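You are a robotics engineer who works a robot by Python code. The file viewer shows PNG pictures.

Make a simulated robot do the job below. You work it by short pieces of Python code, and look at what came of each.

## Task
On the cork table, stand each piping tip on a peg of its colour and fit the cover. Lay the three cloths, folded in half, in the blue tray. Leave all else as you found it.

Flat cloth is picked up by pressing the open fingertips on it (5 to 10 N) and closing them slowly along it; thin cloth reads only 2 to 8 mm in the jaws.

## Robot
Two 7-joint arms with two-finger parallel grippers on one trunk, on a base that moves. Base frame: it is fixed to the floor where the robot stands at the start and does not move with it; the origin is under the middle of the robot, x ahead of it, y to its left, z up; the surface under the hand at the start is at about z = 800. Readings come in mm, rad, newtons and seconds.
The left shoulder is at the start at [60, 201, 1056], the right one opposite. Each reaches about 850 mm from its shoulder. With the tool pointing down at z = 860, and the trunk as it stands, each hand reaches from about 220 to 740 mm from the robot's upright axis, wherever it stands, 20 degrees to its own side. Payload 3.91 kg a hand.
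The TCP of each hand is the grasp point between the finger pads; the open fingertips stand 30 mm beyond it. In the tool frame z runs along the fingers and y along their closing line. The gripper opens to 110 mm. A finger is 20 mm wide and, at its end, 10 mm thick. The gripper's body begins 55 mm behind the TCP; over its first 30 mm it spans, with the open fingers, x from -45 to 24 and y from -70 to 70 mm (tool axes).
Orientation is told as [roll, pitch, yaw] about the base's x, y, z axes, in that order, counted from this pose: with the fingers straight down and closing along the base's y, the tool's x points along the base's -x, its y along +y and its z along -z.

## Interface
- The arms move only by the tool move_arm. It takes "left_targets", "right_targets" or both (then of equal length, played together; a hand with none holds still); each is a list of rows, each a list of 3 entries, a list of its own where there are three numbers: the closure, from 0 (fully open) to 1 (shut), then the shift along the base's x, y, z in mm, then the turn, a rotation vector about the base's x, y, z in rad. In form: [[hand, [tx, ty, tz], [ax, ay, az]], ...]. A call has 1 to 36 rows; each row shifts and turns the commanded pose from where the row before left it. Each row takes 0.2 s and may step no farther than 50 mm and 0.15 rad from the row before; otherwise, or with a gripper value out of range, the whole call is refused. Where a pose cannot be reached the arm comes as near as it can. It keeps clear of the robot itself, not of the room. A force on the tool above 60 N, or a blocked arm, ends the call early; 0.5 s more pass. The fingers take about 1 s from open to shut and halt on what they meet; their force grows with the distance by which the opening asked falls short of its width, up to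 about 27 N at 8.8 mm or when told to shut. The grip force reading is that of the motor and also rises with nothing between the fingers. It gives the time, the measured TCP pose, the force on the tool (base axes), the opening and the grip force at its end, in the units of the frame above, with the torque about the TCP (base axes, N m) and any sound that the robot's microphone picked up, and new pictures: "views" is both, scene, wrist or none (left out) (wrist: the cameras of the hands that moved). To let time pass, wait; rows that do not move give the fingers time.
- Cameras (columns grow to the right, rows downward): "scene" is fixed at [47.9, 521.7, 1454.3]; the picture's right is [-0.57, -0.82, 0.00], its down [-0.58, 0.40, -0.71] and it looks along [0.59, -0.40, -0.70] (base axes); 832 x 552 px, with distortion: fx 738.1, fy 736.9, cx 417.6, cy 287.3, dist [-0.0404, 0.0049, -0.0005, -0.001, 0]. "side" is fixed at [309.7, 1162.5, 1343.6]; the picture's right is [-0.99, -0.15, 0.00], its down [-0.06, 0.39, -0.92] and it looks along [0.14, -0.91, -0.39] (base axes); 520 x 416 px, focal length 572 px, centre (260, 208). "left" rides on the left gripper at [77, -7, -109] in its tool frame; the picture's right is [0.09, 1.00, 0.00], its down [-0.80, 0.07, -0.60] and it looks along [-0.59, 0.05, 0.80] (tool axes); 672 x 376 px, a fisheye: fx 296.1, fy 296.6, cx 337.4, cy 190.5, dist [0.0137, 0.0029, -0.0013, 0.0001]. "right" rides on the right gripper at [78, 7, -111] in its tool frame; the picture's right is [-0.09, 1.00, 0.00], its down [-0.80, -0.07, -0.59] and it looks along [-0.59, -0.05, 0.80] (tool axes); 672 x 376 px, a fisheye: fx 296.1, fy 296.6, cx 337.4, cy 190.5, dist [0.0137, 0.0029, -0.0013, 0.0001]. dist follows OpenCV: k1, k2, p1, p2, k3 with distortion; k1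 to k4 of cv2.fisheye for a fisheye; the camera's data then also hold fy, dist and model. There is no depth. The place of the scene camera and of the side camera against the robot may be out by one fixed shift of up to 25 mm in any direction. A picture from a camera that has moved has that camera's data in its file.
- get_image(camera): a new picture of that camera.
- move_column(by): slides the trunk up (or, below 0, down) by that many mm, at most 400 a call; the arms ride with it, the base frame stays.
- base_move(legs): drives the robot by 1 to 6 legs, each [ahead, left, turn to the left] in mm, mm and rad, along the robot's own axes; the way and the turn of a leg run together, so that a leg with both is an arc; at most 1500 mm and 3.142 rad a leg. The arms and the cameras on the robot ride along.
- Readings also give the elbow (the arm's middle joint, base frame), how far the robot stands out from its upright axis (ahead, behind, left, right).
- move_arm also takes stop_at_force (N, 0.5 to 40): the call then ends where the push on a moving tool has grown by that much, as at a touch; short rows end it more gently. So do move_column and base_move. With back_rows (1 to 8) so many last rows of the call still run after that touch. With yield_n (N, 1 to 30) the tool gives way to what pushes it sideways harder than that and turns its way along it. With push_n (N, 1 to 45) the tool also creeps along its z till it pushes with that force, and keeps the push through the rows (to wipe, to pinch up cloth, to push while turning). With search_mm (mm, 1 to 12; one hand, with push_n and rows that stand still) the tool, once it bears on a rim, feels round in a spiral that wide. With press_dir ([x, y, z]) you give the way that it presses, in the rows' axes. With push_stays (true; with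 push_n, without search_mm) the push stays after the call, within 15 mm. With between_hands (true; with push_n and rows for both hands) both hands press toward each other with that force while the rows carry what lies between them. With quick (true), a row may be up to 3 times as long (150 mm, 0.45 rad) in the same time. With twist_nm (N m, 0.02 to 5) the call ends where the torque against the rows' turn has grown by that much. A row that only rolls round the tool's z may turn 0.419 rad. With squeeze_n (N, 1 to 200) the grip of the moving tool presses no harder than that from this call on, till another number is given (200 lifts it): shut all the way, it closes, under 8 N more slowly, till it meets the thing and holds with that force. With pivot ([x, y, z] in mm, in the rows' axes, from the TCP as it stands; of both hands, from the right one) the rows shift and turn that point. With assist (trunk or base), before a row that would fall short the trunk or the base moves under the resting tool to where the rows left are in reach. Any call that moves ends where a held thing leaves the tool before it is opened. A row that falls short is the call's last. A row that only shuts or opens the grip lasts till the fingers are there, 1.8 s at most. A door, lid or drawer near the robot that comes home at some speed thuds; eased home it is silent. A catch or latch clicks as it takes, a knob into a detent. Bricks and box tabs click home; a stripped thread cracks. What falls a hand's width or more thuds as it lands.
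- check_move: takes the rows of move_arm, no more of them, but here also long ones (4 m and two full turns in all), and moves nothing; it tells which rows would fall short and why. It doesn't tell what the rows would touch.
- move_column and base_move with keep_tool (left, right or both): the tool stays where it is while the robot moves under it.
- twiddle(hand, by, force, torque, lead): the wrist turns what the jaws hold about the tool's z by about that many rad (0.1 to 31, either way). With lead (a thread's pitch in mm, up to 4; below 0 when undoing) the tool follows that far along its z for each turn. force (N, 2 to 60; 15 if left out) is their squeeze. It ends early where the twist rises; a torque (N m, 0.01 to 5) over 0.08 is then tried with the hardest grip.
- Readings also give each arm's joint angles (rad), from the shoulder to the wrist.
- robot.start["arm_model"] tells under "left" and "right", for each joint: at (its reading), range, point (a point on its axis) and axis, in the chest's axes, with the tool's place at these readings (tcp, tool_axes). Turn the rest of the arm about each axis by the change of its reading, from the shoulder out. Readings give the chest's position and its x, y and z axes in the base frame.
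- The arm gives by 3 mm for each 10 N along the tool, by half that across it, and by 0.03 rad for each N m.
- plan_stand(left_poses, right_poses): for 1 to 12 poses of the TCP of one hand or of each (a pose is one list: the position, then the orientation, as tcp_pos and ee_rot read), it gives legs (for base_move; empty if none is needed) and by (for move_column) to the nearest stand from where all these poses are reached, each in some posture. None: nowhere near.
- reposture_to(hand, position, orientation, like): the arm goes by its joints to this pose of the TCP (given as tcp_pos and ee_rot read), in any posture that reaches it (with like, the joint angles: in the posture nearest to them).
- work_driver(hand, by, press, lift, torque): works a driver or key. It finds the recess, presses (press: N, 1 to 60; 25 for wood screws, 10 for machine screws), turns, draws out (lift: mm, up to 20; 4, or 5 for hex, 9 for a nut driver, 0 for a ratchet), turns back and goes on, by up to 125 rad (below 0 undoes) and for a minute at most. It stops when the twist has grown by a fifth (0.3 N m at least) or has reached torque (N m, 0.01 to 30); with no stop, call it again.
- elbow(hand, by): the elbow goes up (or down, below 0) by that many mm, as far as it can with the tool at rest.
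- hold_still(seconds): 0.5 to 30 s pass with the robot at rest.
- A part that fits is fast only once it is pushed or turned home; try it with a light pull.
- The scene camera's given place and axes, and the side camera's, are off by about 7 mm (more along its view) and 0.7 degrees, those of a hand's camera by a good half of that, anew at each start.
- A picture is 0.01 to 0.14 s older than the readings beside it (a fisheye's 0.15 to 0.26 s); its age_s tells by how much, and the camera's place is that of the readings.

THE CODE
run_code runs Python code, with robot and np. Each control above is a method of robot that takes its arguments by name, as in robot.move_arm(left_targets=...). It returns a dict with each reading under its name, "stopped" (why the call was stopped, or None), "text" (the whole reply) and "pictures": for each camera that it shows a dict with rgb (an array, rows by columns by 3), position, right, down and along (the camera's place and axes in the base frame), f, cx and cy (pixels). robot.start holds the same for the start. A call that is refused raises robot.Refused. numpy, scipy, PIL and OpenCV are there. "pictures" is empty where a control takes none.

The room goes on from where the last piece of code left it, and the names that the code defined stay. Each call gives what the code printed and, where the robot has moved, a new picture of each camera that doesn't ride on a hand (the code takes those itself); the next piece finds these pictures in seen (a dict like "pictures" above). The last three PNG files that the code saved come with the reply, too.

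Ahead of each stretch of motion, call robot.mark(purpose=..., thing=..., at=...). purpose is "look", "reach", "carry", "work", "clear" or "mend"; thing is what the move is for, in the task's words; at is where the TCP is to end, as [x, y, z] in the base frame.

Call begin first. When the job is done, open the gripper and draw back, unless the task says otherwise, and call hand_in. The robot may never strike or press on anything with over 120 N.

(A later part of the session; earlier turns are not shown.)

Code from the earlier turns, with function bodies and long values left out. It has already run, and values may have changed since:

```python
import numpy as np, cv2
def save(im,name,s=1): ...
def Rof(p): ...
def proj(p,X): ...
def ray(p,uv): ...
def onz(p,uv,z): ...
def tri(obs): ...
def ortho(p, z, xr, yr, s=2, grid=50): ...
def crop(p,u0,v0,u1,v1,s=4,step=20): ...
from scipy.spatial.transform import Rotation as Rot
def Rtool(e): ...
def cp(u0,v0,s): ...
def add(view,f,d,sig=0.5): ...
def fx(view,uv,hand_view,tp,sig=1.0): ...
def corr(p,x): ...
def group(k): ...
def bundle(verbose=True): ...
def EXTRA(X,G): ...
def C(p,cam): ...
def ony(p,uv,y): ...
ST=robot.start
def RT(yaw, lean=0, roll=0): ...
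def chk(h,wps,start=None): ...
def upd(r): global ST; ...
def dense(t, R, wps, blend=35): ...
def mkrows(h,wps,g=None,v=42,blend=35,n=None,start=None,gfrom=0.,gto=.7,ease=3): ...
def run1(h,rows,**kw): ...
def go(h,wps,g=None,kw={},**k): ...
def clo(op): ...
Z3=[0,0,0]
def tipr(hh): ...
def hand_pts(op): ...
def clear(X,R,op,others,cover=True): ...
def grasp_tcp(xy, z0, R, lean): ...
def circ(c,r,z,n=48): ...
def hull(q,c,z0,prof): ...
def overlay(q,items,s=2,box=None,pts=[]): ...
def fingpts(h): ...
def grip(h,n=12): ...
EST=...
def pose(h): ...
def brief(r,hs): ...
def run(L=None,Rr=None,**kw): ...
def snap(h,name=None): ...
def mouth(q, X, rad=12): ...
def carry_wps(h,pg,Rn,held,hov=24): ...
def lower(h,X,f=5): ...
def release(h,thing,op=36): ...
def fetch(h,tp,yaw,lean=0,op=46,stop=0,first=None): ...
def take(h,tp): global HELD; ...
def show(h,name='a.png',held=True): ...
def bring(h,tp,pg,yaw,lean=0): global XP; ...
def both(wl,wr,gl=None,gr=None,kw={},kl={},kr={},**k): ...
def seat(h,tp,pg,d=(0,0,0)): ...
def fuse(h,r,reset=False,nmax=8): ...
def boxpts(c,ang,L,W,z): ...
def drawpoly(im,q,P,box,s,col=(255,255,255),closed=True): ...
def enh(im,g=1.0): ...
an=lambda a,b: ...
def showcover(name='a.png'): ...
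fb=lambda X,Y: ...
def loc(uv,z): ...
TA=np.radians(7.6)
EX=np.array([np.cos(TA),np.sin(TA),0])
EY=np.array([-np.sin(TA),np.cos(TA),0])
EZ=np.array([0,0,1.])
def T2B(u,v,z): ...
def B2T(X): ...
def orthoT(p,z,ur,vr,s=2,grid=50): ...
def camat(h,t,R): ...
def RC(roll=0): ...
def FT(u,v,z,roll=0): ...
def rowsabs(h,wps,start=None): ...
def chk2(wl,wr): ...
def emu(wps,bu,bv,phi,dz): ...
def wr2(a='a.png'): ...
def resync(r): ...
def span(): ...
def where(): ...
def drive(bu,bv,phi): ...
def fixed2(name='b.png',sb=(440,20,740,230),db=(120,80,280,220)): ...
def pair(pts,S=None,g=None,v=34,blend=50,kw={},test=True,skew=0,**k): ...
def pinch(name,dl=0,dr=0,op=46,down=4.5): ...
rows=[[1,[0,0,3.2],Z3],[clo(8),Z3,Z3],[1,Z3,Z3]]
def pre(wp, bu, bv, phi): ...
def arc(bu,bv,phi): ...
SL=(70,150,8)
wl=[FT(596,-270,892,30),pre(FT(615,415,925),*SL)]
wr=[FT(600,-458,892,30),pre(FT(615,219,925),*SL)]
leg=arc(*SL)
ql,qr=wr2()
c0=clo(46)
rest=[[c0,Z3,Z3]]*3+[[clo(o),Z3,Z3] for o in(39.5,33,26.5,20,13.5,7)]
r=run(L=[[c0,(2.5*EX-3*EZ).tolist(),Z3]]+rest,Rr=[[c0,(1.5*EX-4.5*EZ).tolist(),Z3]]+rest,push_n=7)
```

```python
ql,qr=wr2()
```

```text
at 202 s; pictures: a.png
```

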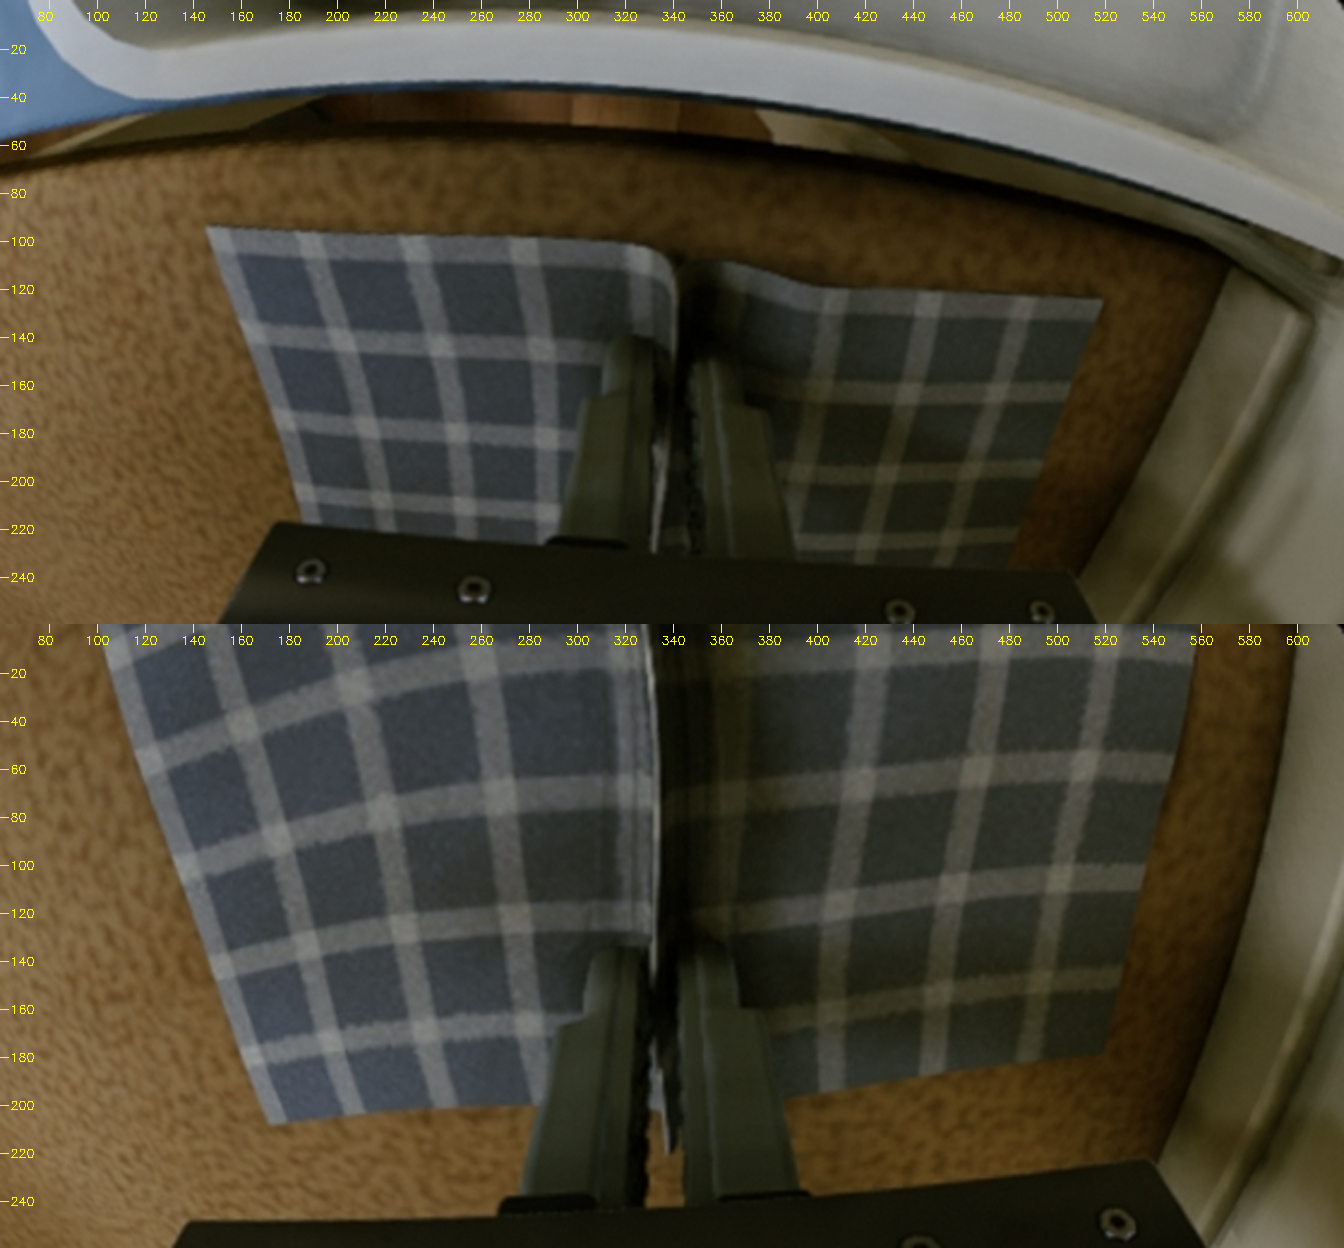

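```python
rows=[[1,[0,0,.6],Z3],[1,Z3,Z3],[1,Z3,Z3]]
r=run(L=rows,Rr=rows)
assert not r['stopped'] and 1<r['left_opening']<3.2 and 1<r['right_opening']<3.2 and min(r['left_grip_force'],r['right_grip_force'])>4
STt=(75,-137,-7.6);S=span()/2+.3;print(S)
wl=[FT(695,317+S,880),FT(675,317+S,980),pre(FT(650,-235+S,980),*STt)];wr=[FT(695,317-S,880),FT(675,317-S,980),pre(FT(650,-235-S,980),*STt)]
c=chk2(wl,wr);print(c,B2T(wl[-1][0]),B2T(wr[-1][0]));assert c=='every row is in reach'
# one shared path of the middle point keeps the hands' distance constant
def pairpath(mids,S,v=28,blend=40):
    tl,Rl=pose('left');tr,Rr=pose('right');m0=((tl+tr)/2,Rl)
    rows=mkrows('left',mids,start=m0,v=v,blend=blend);L=[];R_=[];m=m0[0].copy();M=np.eye(3);d0=(tl-tr)/2;pl,pr=tl,tr
    dend=mids[-1][1][:,0]*S;Mend=mids[-1][1]@Rl.T;err=Mend.T@dend-d0
    for i,(g,dt,dr) in enumerate(rows):
        m=m+dt;M=Rot.from_rotvec(dr).as_matrix()@M;d=M@(d0+err*(i+1)/len(rows))
        L.append([1,(m+d-pl).tolist(),dr]);R_.append([1,(m-d-pr).tolist(),dr]);pl,pr=m+d,m-d
    c=robot.check_move(left_targets=L,right_targets=R_)['text'];assert c=='every row is in reach',c
    return run(L=L,Rr=R_)
robot.mark(purpose='carry',thing='grey cloth',at=FT(636,-369+S,830,30)[0].tolist())
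r=pairpath([FT(695,317,880),FT(675,317,980),pre(FT(650,-235,980),*STt)],S)
ql,qr=wr2();where()
```

```text
t 204.3 stopped: None
  left [641.2, 504.5, 830.9] [-0.001, -0.005, -1.434] est [641.9 504.2 832.7] F [-0.9, -0.4, -0.4] open 2.3 gf 19.9
  right [669.5, 310.7, 831.7] [0.0, -0.006, -1.441] est [668.4 310.3 831.9] F [0.4, -0.5, -0.6] open 2.3 gf 26.3
98.1955237976727
every row is in reach [[ 626.90919889  311.43065213 1010.        ]] [[ 678.72480236  121.99837713 1010.        ]]
t 207.3 stopped: None
  left [579.5, 390.8, 1007.4] [0.001, -0.003, -1.168] est [ 580.1  391.4 1009.5] F [-0.2, 0.4, -0.2] open 2.3 gf 19.8
  right [657.1, 210.4, 1008.5] [0.0, 0.0, -1.174] est [ 656.7  210.6 1009.7] F [-1.0, 0.5, -0.6] open 2.3 gf 26.6
left tips at [626.8 311.3 979.5]
right tips at [678.8 121.9 979.7]
at 208 s; pictures: scene, side, a.png
```

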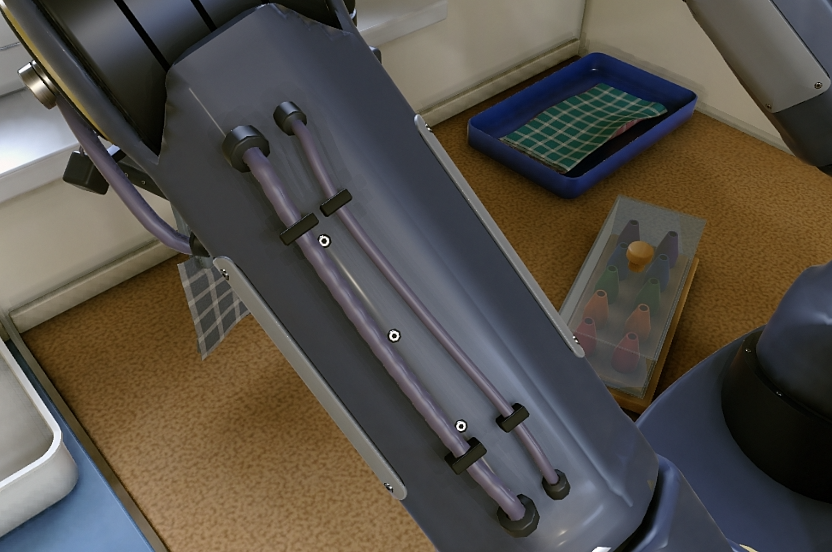

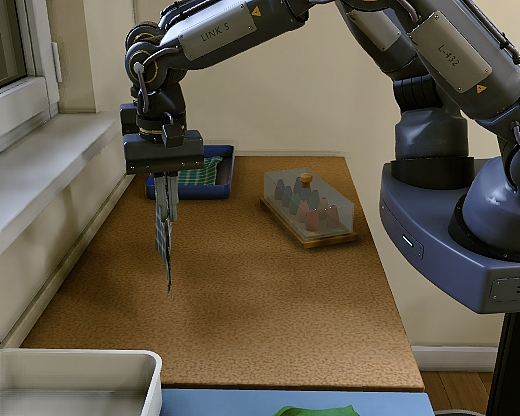

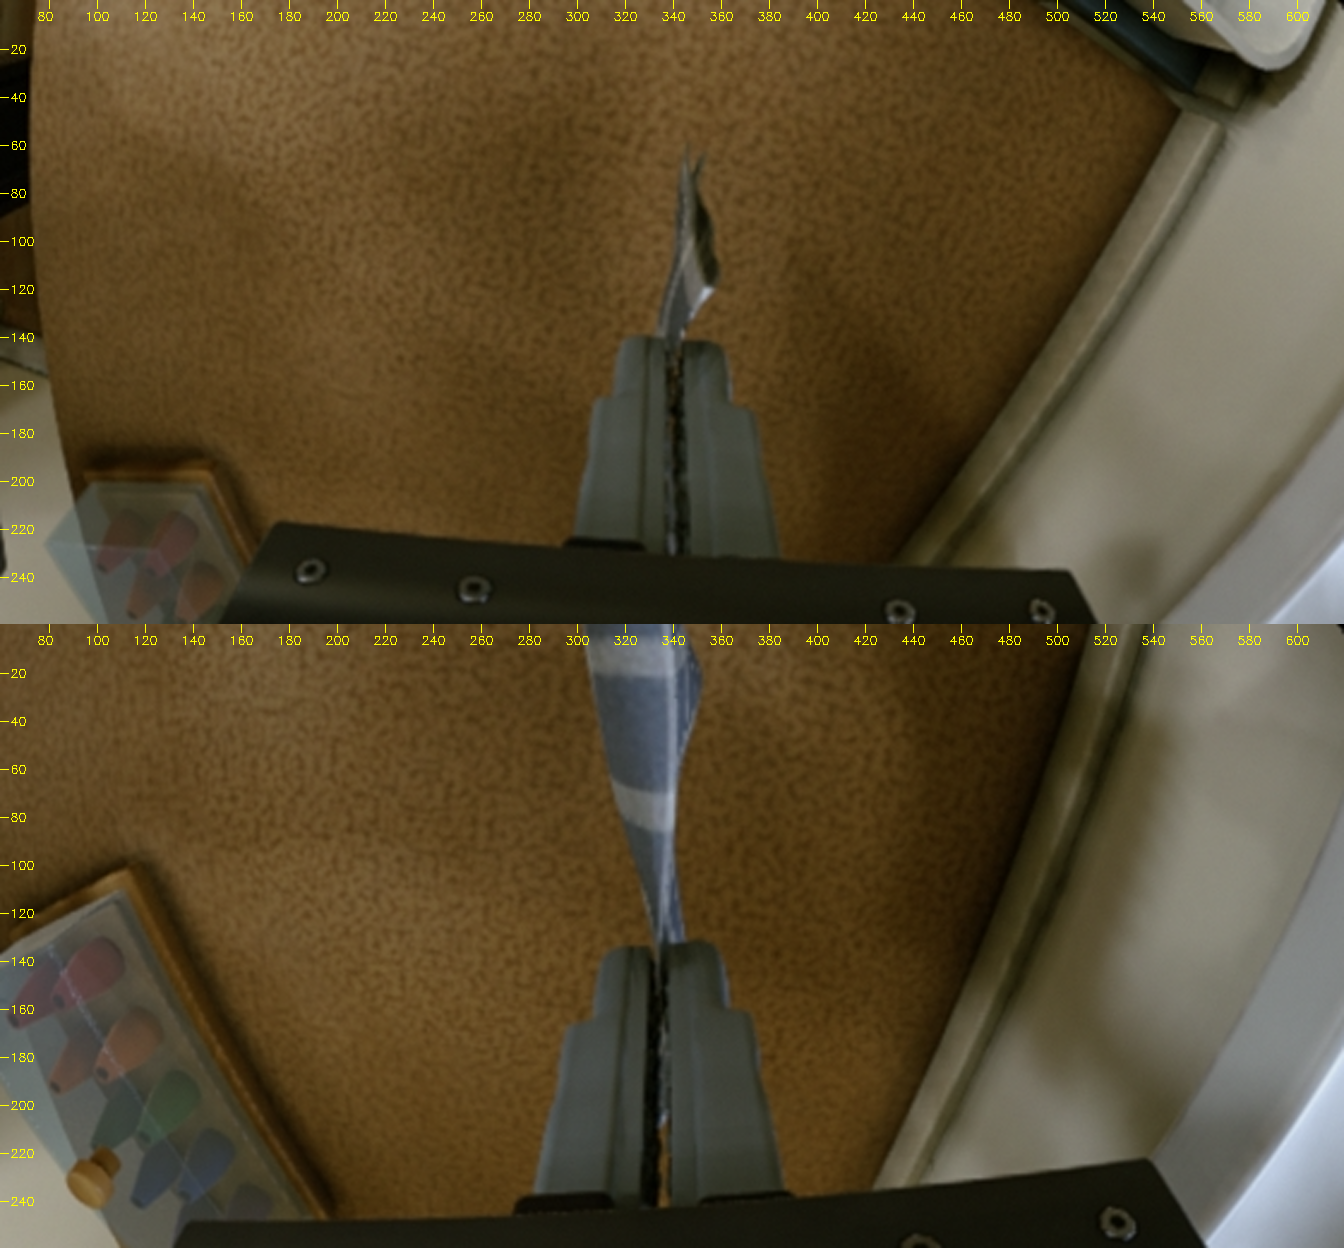

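```python
sp=np.linalg.norm(pose('left')[0]-pose('right')[0])
leg=arc(*STt);print(leg,sp)
r=upd(robot.base_move(legs=[leg]));resync(r);brief(r,['left','right']);print(B2T([*r['robot x, y, heading'][:2],0]),r['robot x, y, heading'][2],r['stands out'])
assert not r['stopped']
d=pose('left')[0]-pose('right')[0];k=(sp-np.linalg.norm(d))/2*d/np.linalg.norm(d);print('span reading off by',-2*k@EY)
EST['left'][0]+=k;EST['right'][0]-=k
where()
r=pair([(725,-369,980,26),(759,-369,948,33)],S=sp/2+.3,blend=25,v=26,skew=2)
where();ql,qr=wr2();fixed2()
```

```text
[2.121418175951742, -297.43507460929425, -0.269] 196.3886955694399
t 210.8 stopped: None
  left [662.7, -52.6, 1008.1] [0.0, -0.001, -1.432] est [ 662.7  -52.6 1008.1] F [-0.2, 0.0, 0.4] open 2.3 gf 19.8
  right [690.4, -247.7, 1009.1] [0.001, 0.001, -1.441] est [ 690.4 -247.7 1009.1] F [-0.1, 0.0, 0.0] open 2.3 gf 26.3
[[  72.65687473 -142.76343563    0.        ]] 0.002 [655.0, 287.0, 289.0, 297.0]
span reading off by 0.6704003796761955
left tips at [ 649.9 -140.1  978.1]
right tips at [ 651.6 -336.5  979.1]
t 214.6 stopped: None
  left [770.1, -170.0, 973.0] [0.579, -0.001, -1.437] est [ 770.  -170.1  973.1] F [-0.3, 0.2, 0.1] open 2.3 gf 20.0
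  right [799.4, -362.8, 973.5] [0.571, -0.002, -1.438] est [ 799.7 -363.9  973.3] F [-0.1, -0.9, -0.2] open 2.3 gf 26.1
left tips at [ 757.1 -270.4  947.9]
right tips at [ 760.8 -466.4  948.1]
at 215 s; pictures: scene, side, a.png, b.png
```

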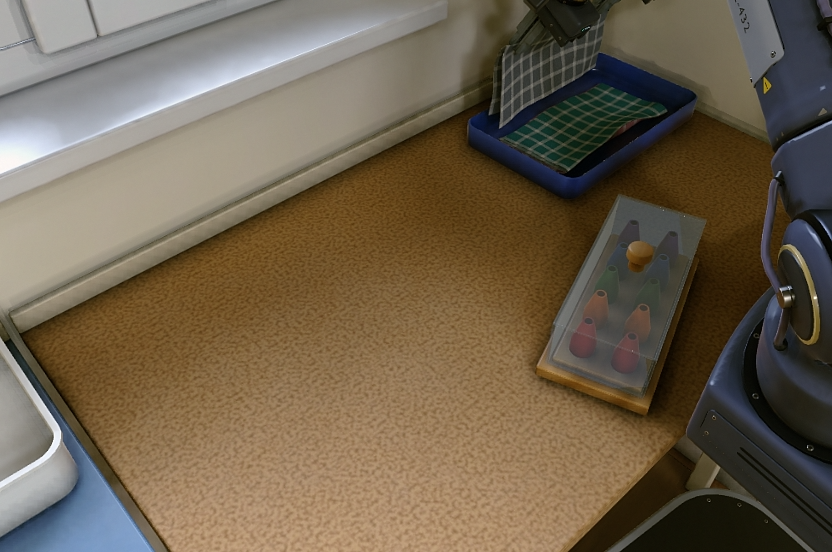

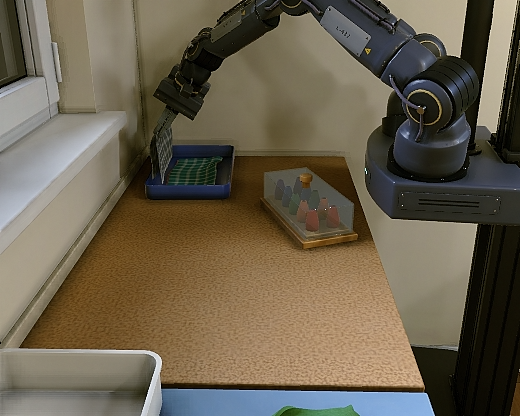

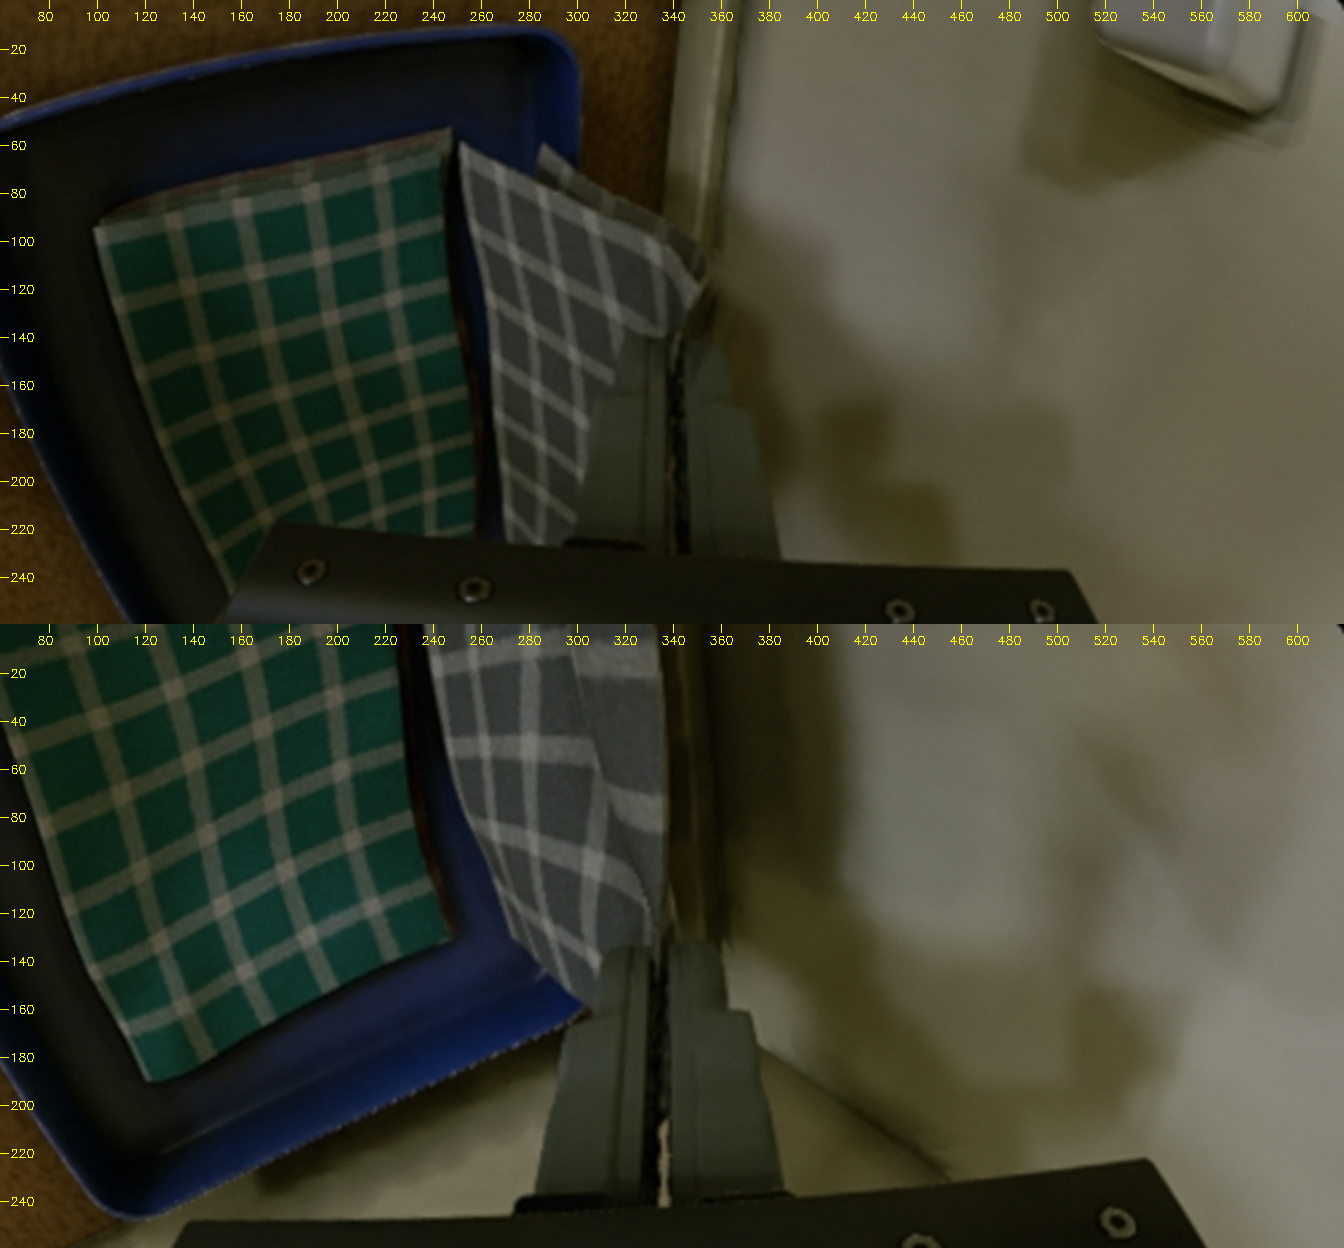

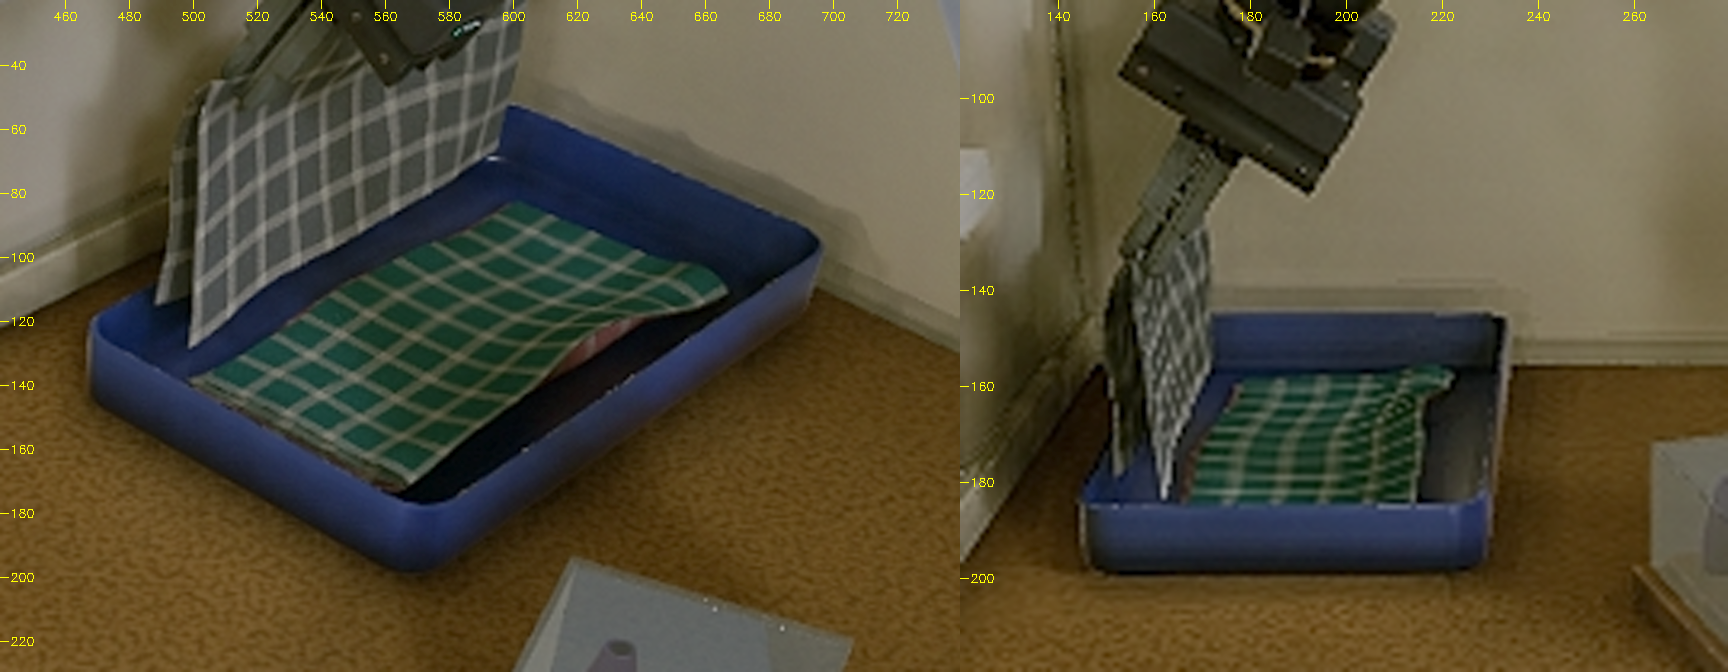

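```python
r=pair([(764,-369,924,33),(735,-369,912,33),(660,-369,847,31),(634,-369,829,30)],S=99.8,blend=10,v=13,skew=2)
where();ql,qr=wr2();fixed2()
```

```text
t 219.4 stopped: None
  left [648.0, -186.4, 854.6] [0.526, 0.004, -1.44] est [ 647.5 -185.6  854.9] F [0.4, -0.7, -1.5] open 2.3 gf 20.0
  right [678.1, -381.2, 854.0] [0.525, 0.0, -1.435] est [ 677.7 -382.1  854.7] F [-0.2, 0.7, 0.2] open 2.3 gf 26.4
left tips at [ 632.2 -269.6  828.9]
right tips at [ 636.3 -468.4  828.7]
at 219 s; pictures: scene, side, a.png, b.png
```

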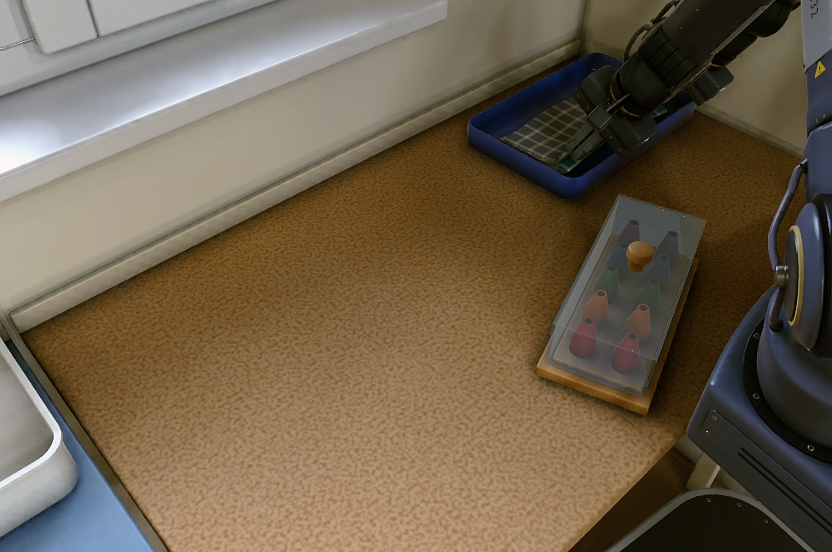

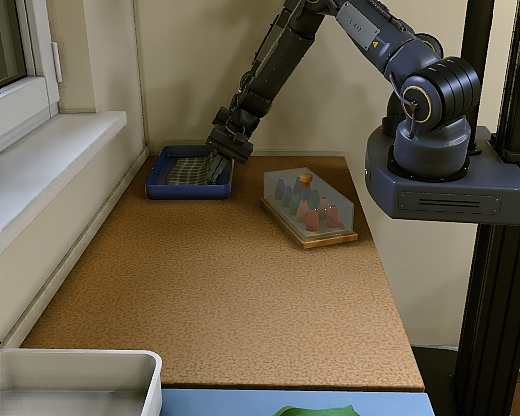

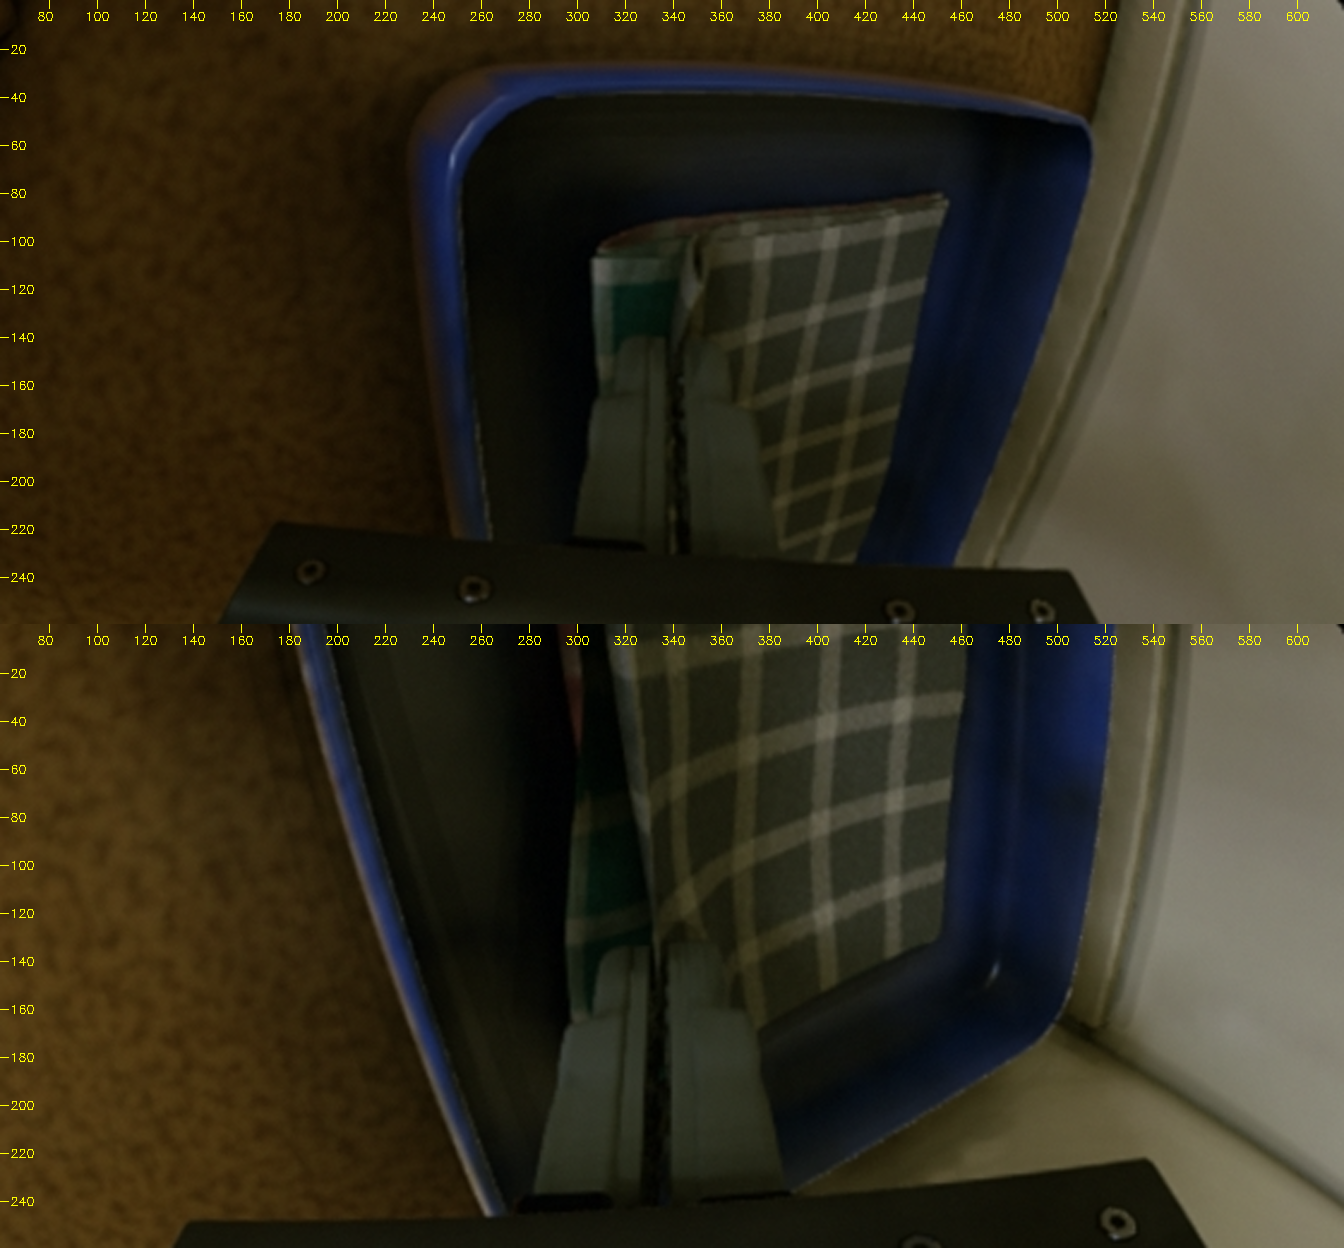

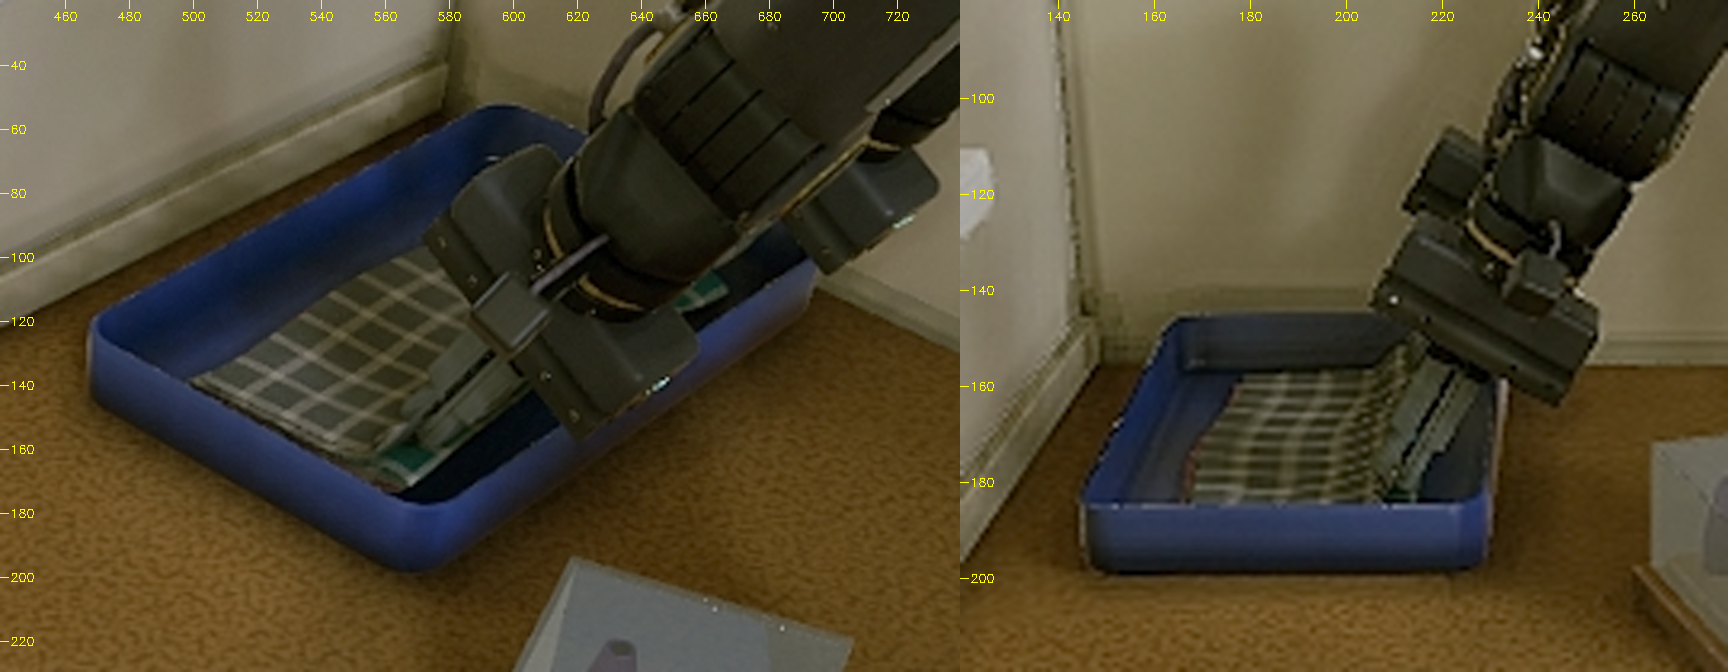

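```python
robot.mark(purpose='clear',thing='grey cloth',at=FT(490,-260,965,15)[0].tolist())
run(L=[[clo(17),Z3,Z3]],Rr=[[clo(17),Z3,Z3]])
wl=[FT(594,-270,897,30),FT(490,-255,965,15)];wr=[FT(598,-468,897,30),FT(490,-458,965,15)]
c=chk2(wl,wr);print(c)
both(wl,wr,0.,0.,v=26,blend=30,gfrom=.45,gto=1.)
ql,qr=wr2();a,b=fixed2()
save(np.hstack([(255*(crop(ql,380,40,600,260,3.5)/255.)**.7).astype(np.uint8),(255*(crop(qr,380,0,600,220,3.5)/255.)**.7).astype(np.uint8)]),'c.png')
```

```text
t 220.1 stopped: None
  left [647.6, -185.4, 855.7] [0.526, 0.006, -1.44] est [ 647.5 -185.6  855.1] F [-0.3, -0.4, 0.1] open 17.3 gf 0.0
  right [677.3, -382.1, 854.1] [0.525, 0.0, -1.435] est [ 677.6 -382.1  854.5] F [0.0, 1.1, -0.3] open 17.5 gf 0.1
every row is in reach
t 222.6 stopped: None
  left [512.9, -186.0, 993.4] [0.263, -0.002, -1.441] est [ 512.  -188.4  993.9] F [-0.1, 0.4, -0.2] open 109.5 gf 0.1
  right [541.2, -391.1, 993.0] [0.262, -0.002, -1.439] est [ 539.1 -390.4  993.8] F [-0.2, -0.4, 0.2] open 110.0 gf 0.1
at 223 s; pictures: scene, side, a.png, b.png, c.png
```

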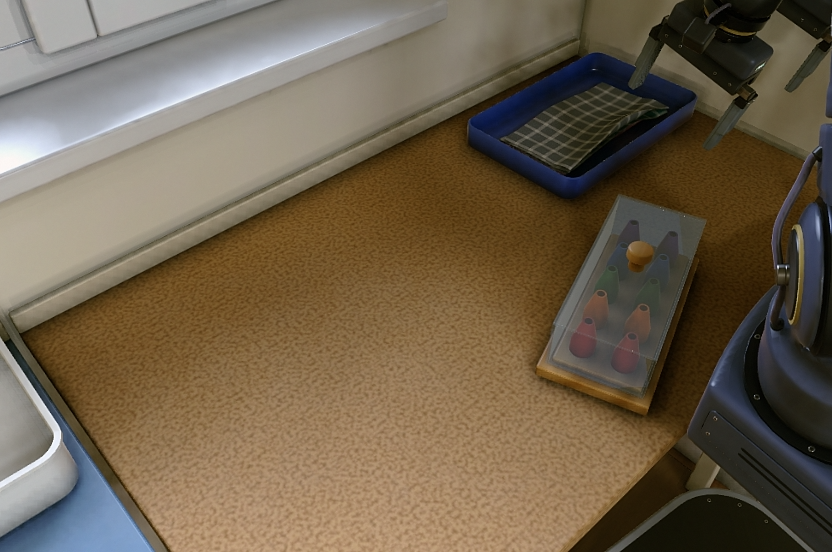

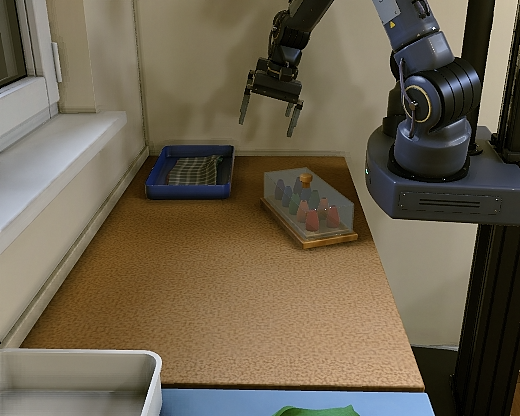

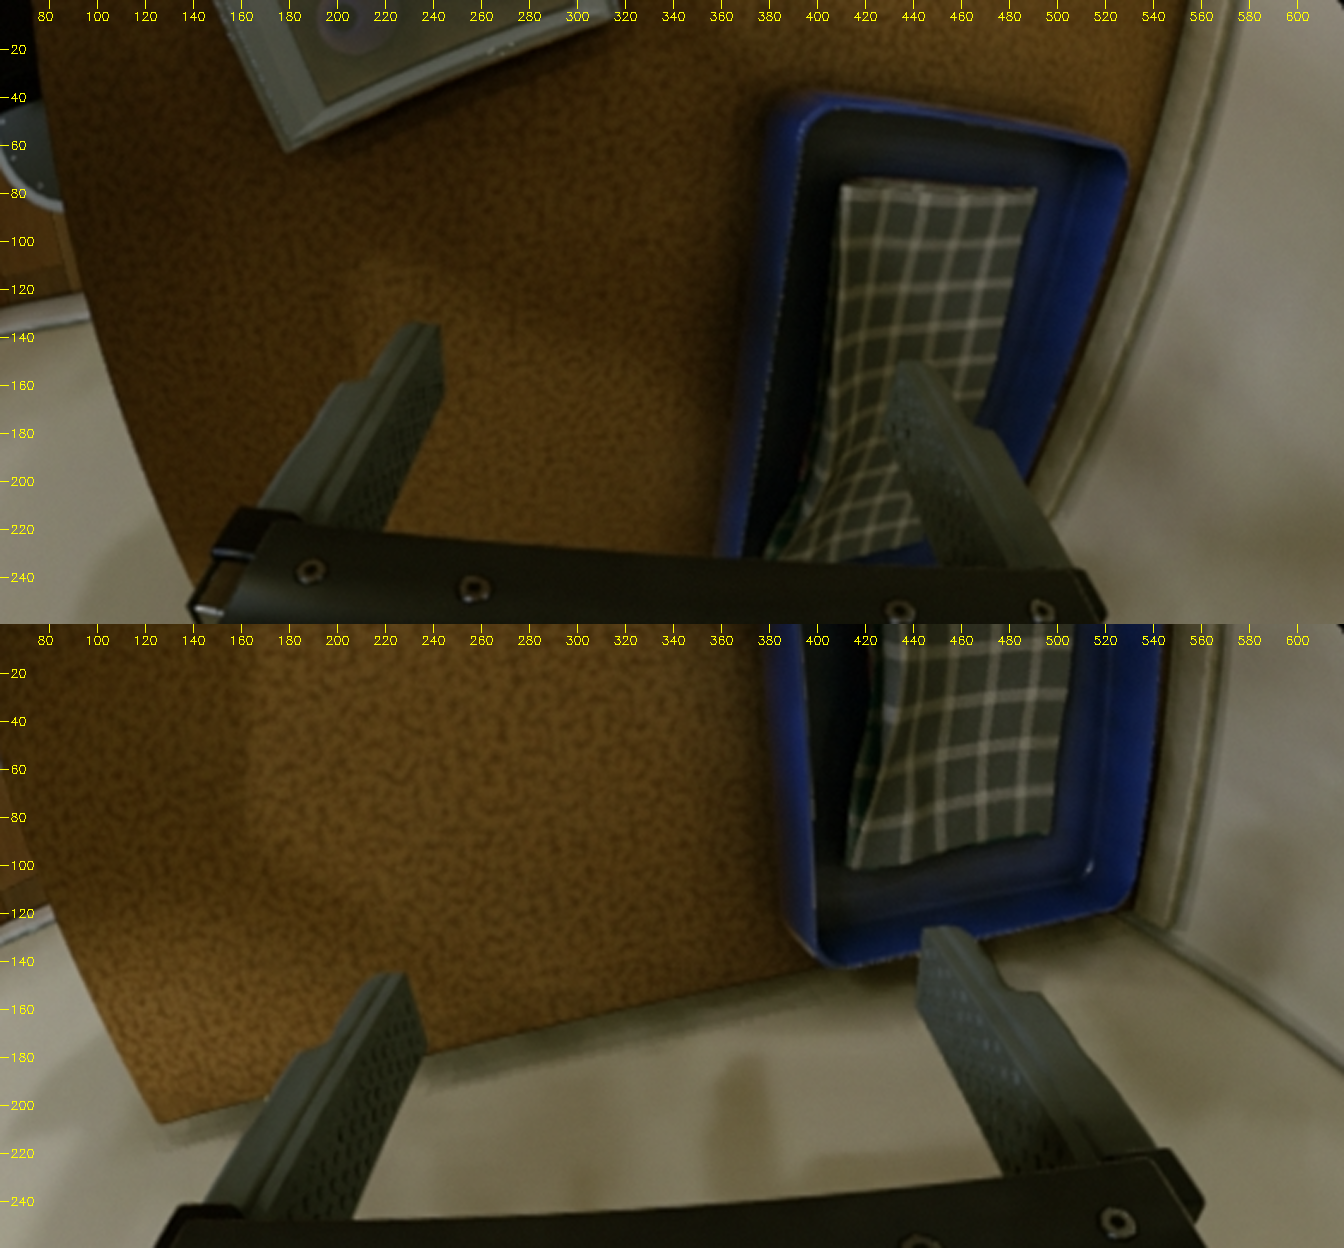

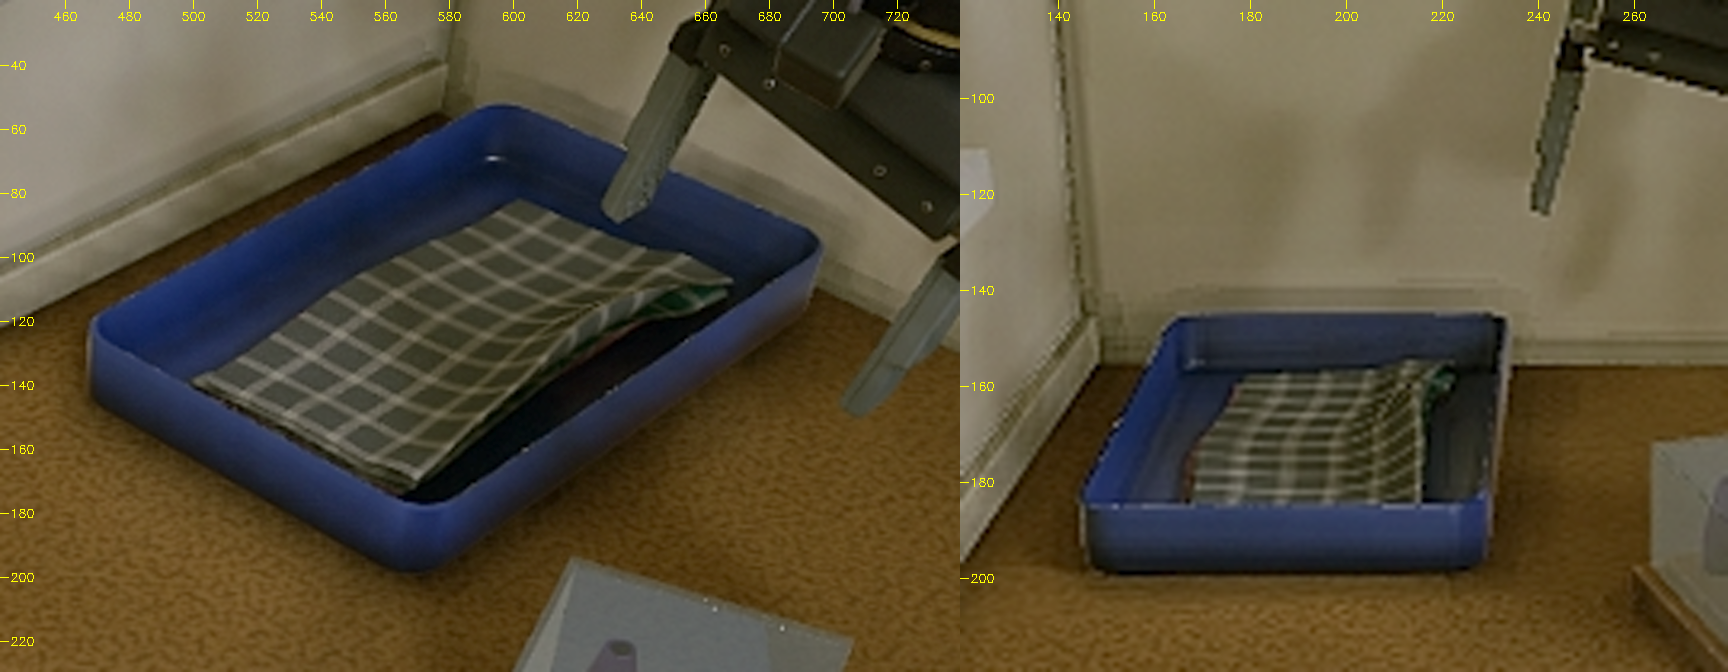

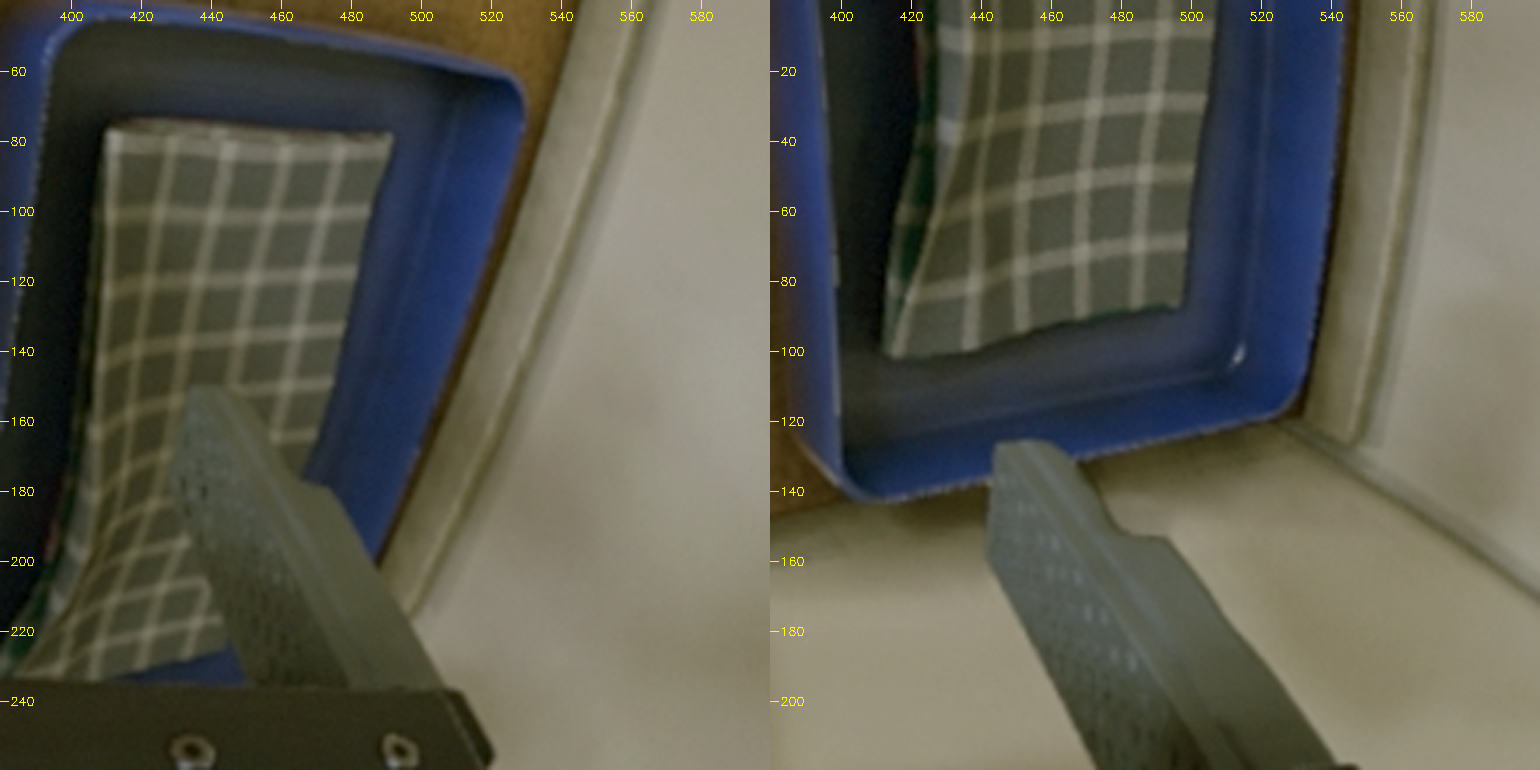

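```python
g=lambda im,k=.65:(255*(im/255.)**k).astype(np.uint8)
save(np.hstack([g(crop(ql,370,130,470,240,7,10)),g(crop(qr,390,0,490,110,7,10))]),'a.png')
save(g(crop(a,540,75,690,185,9,10)),'b.png')
save(np.hstack([g(crop(a,520,180,720,430,3.6),.8),g(crop(b,250,150,370,270,7.5),.8)]),'c.png')
```

```text
at 223 s; pictures: a.png, b.png, c.png
```

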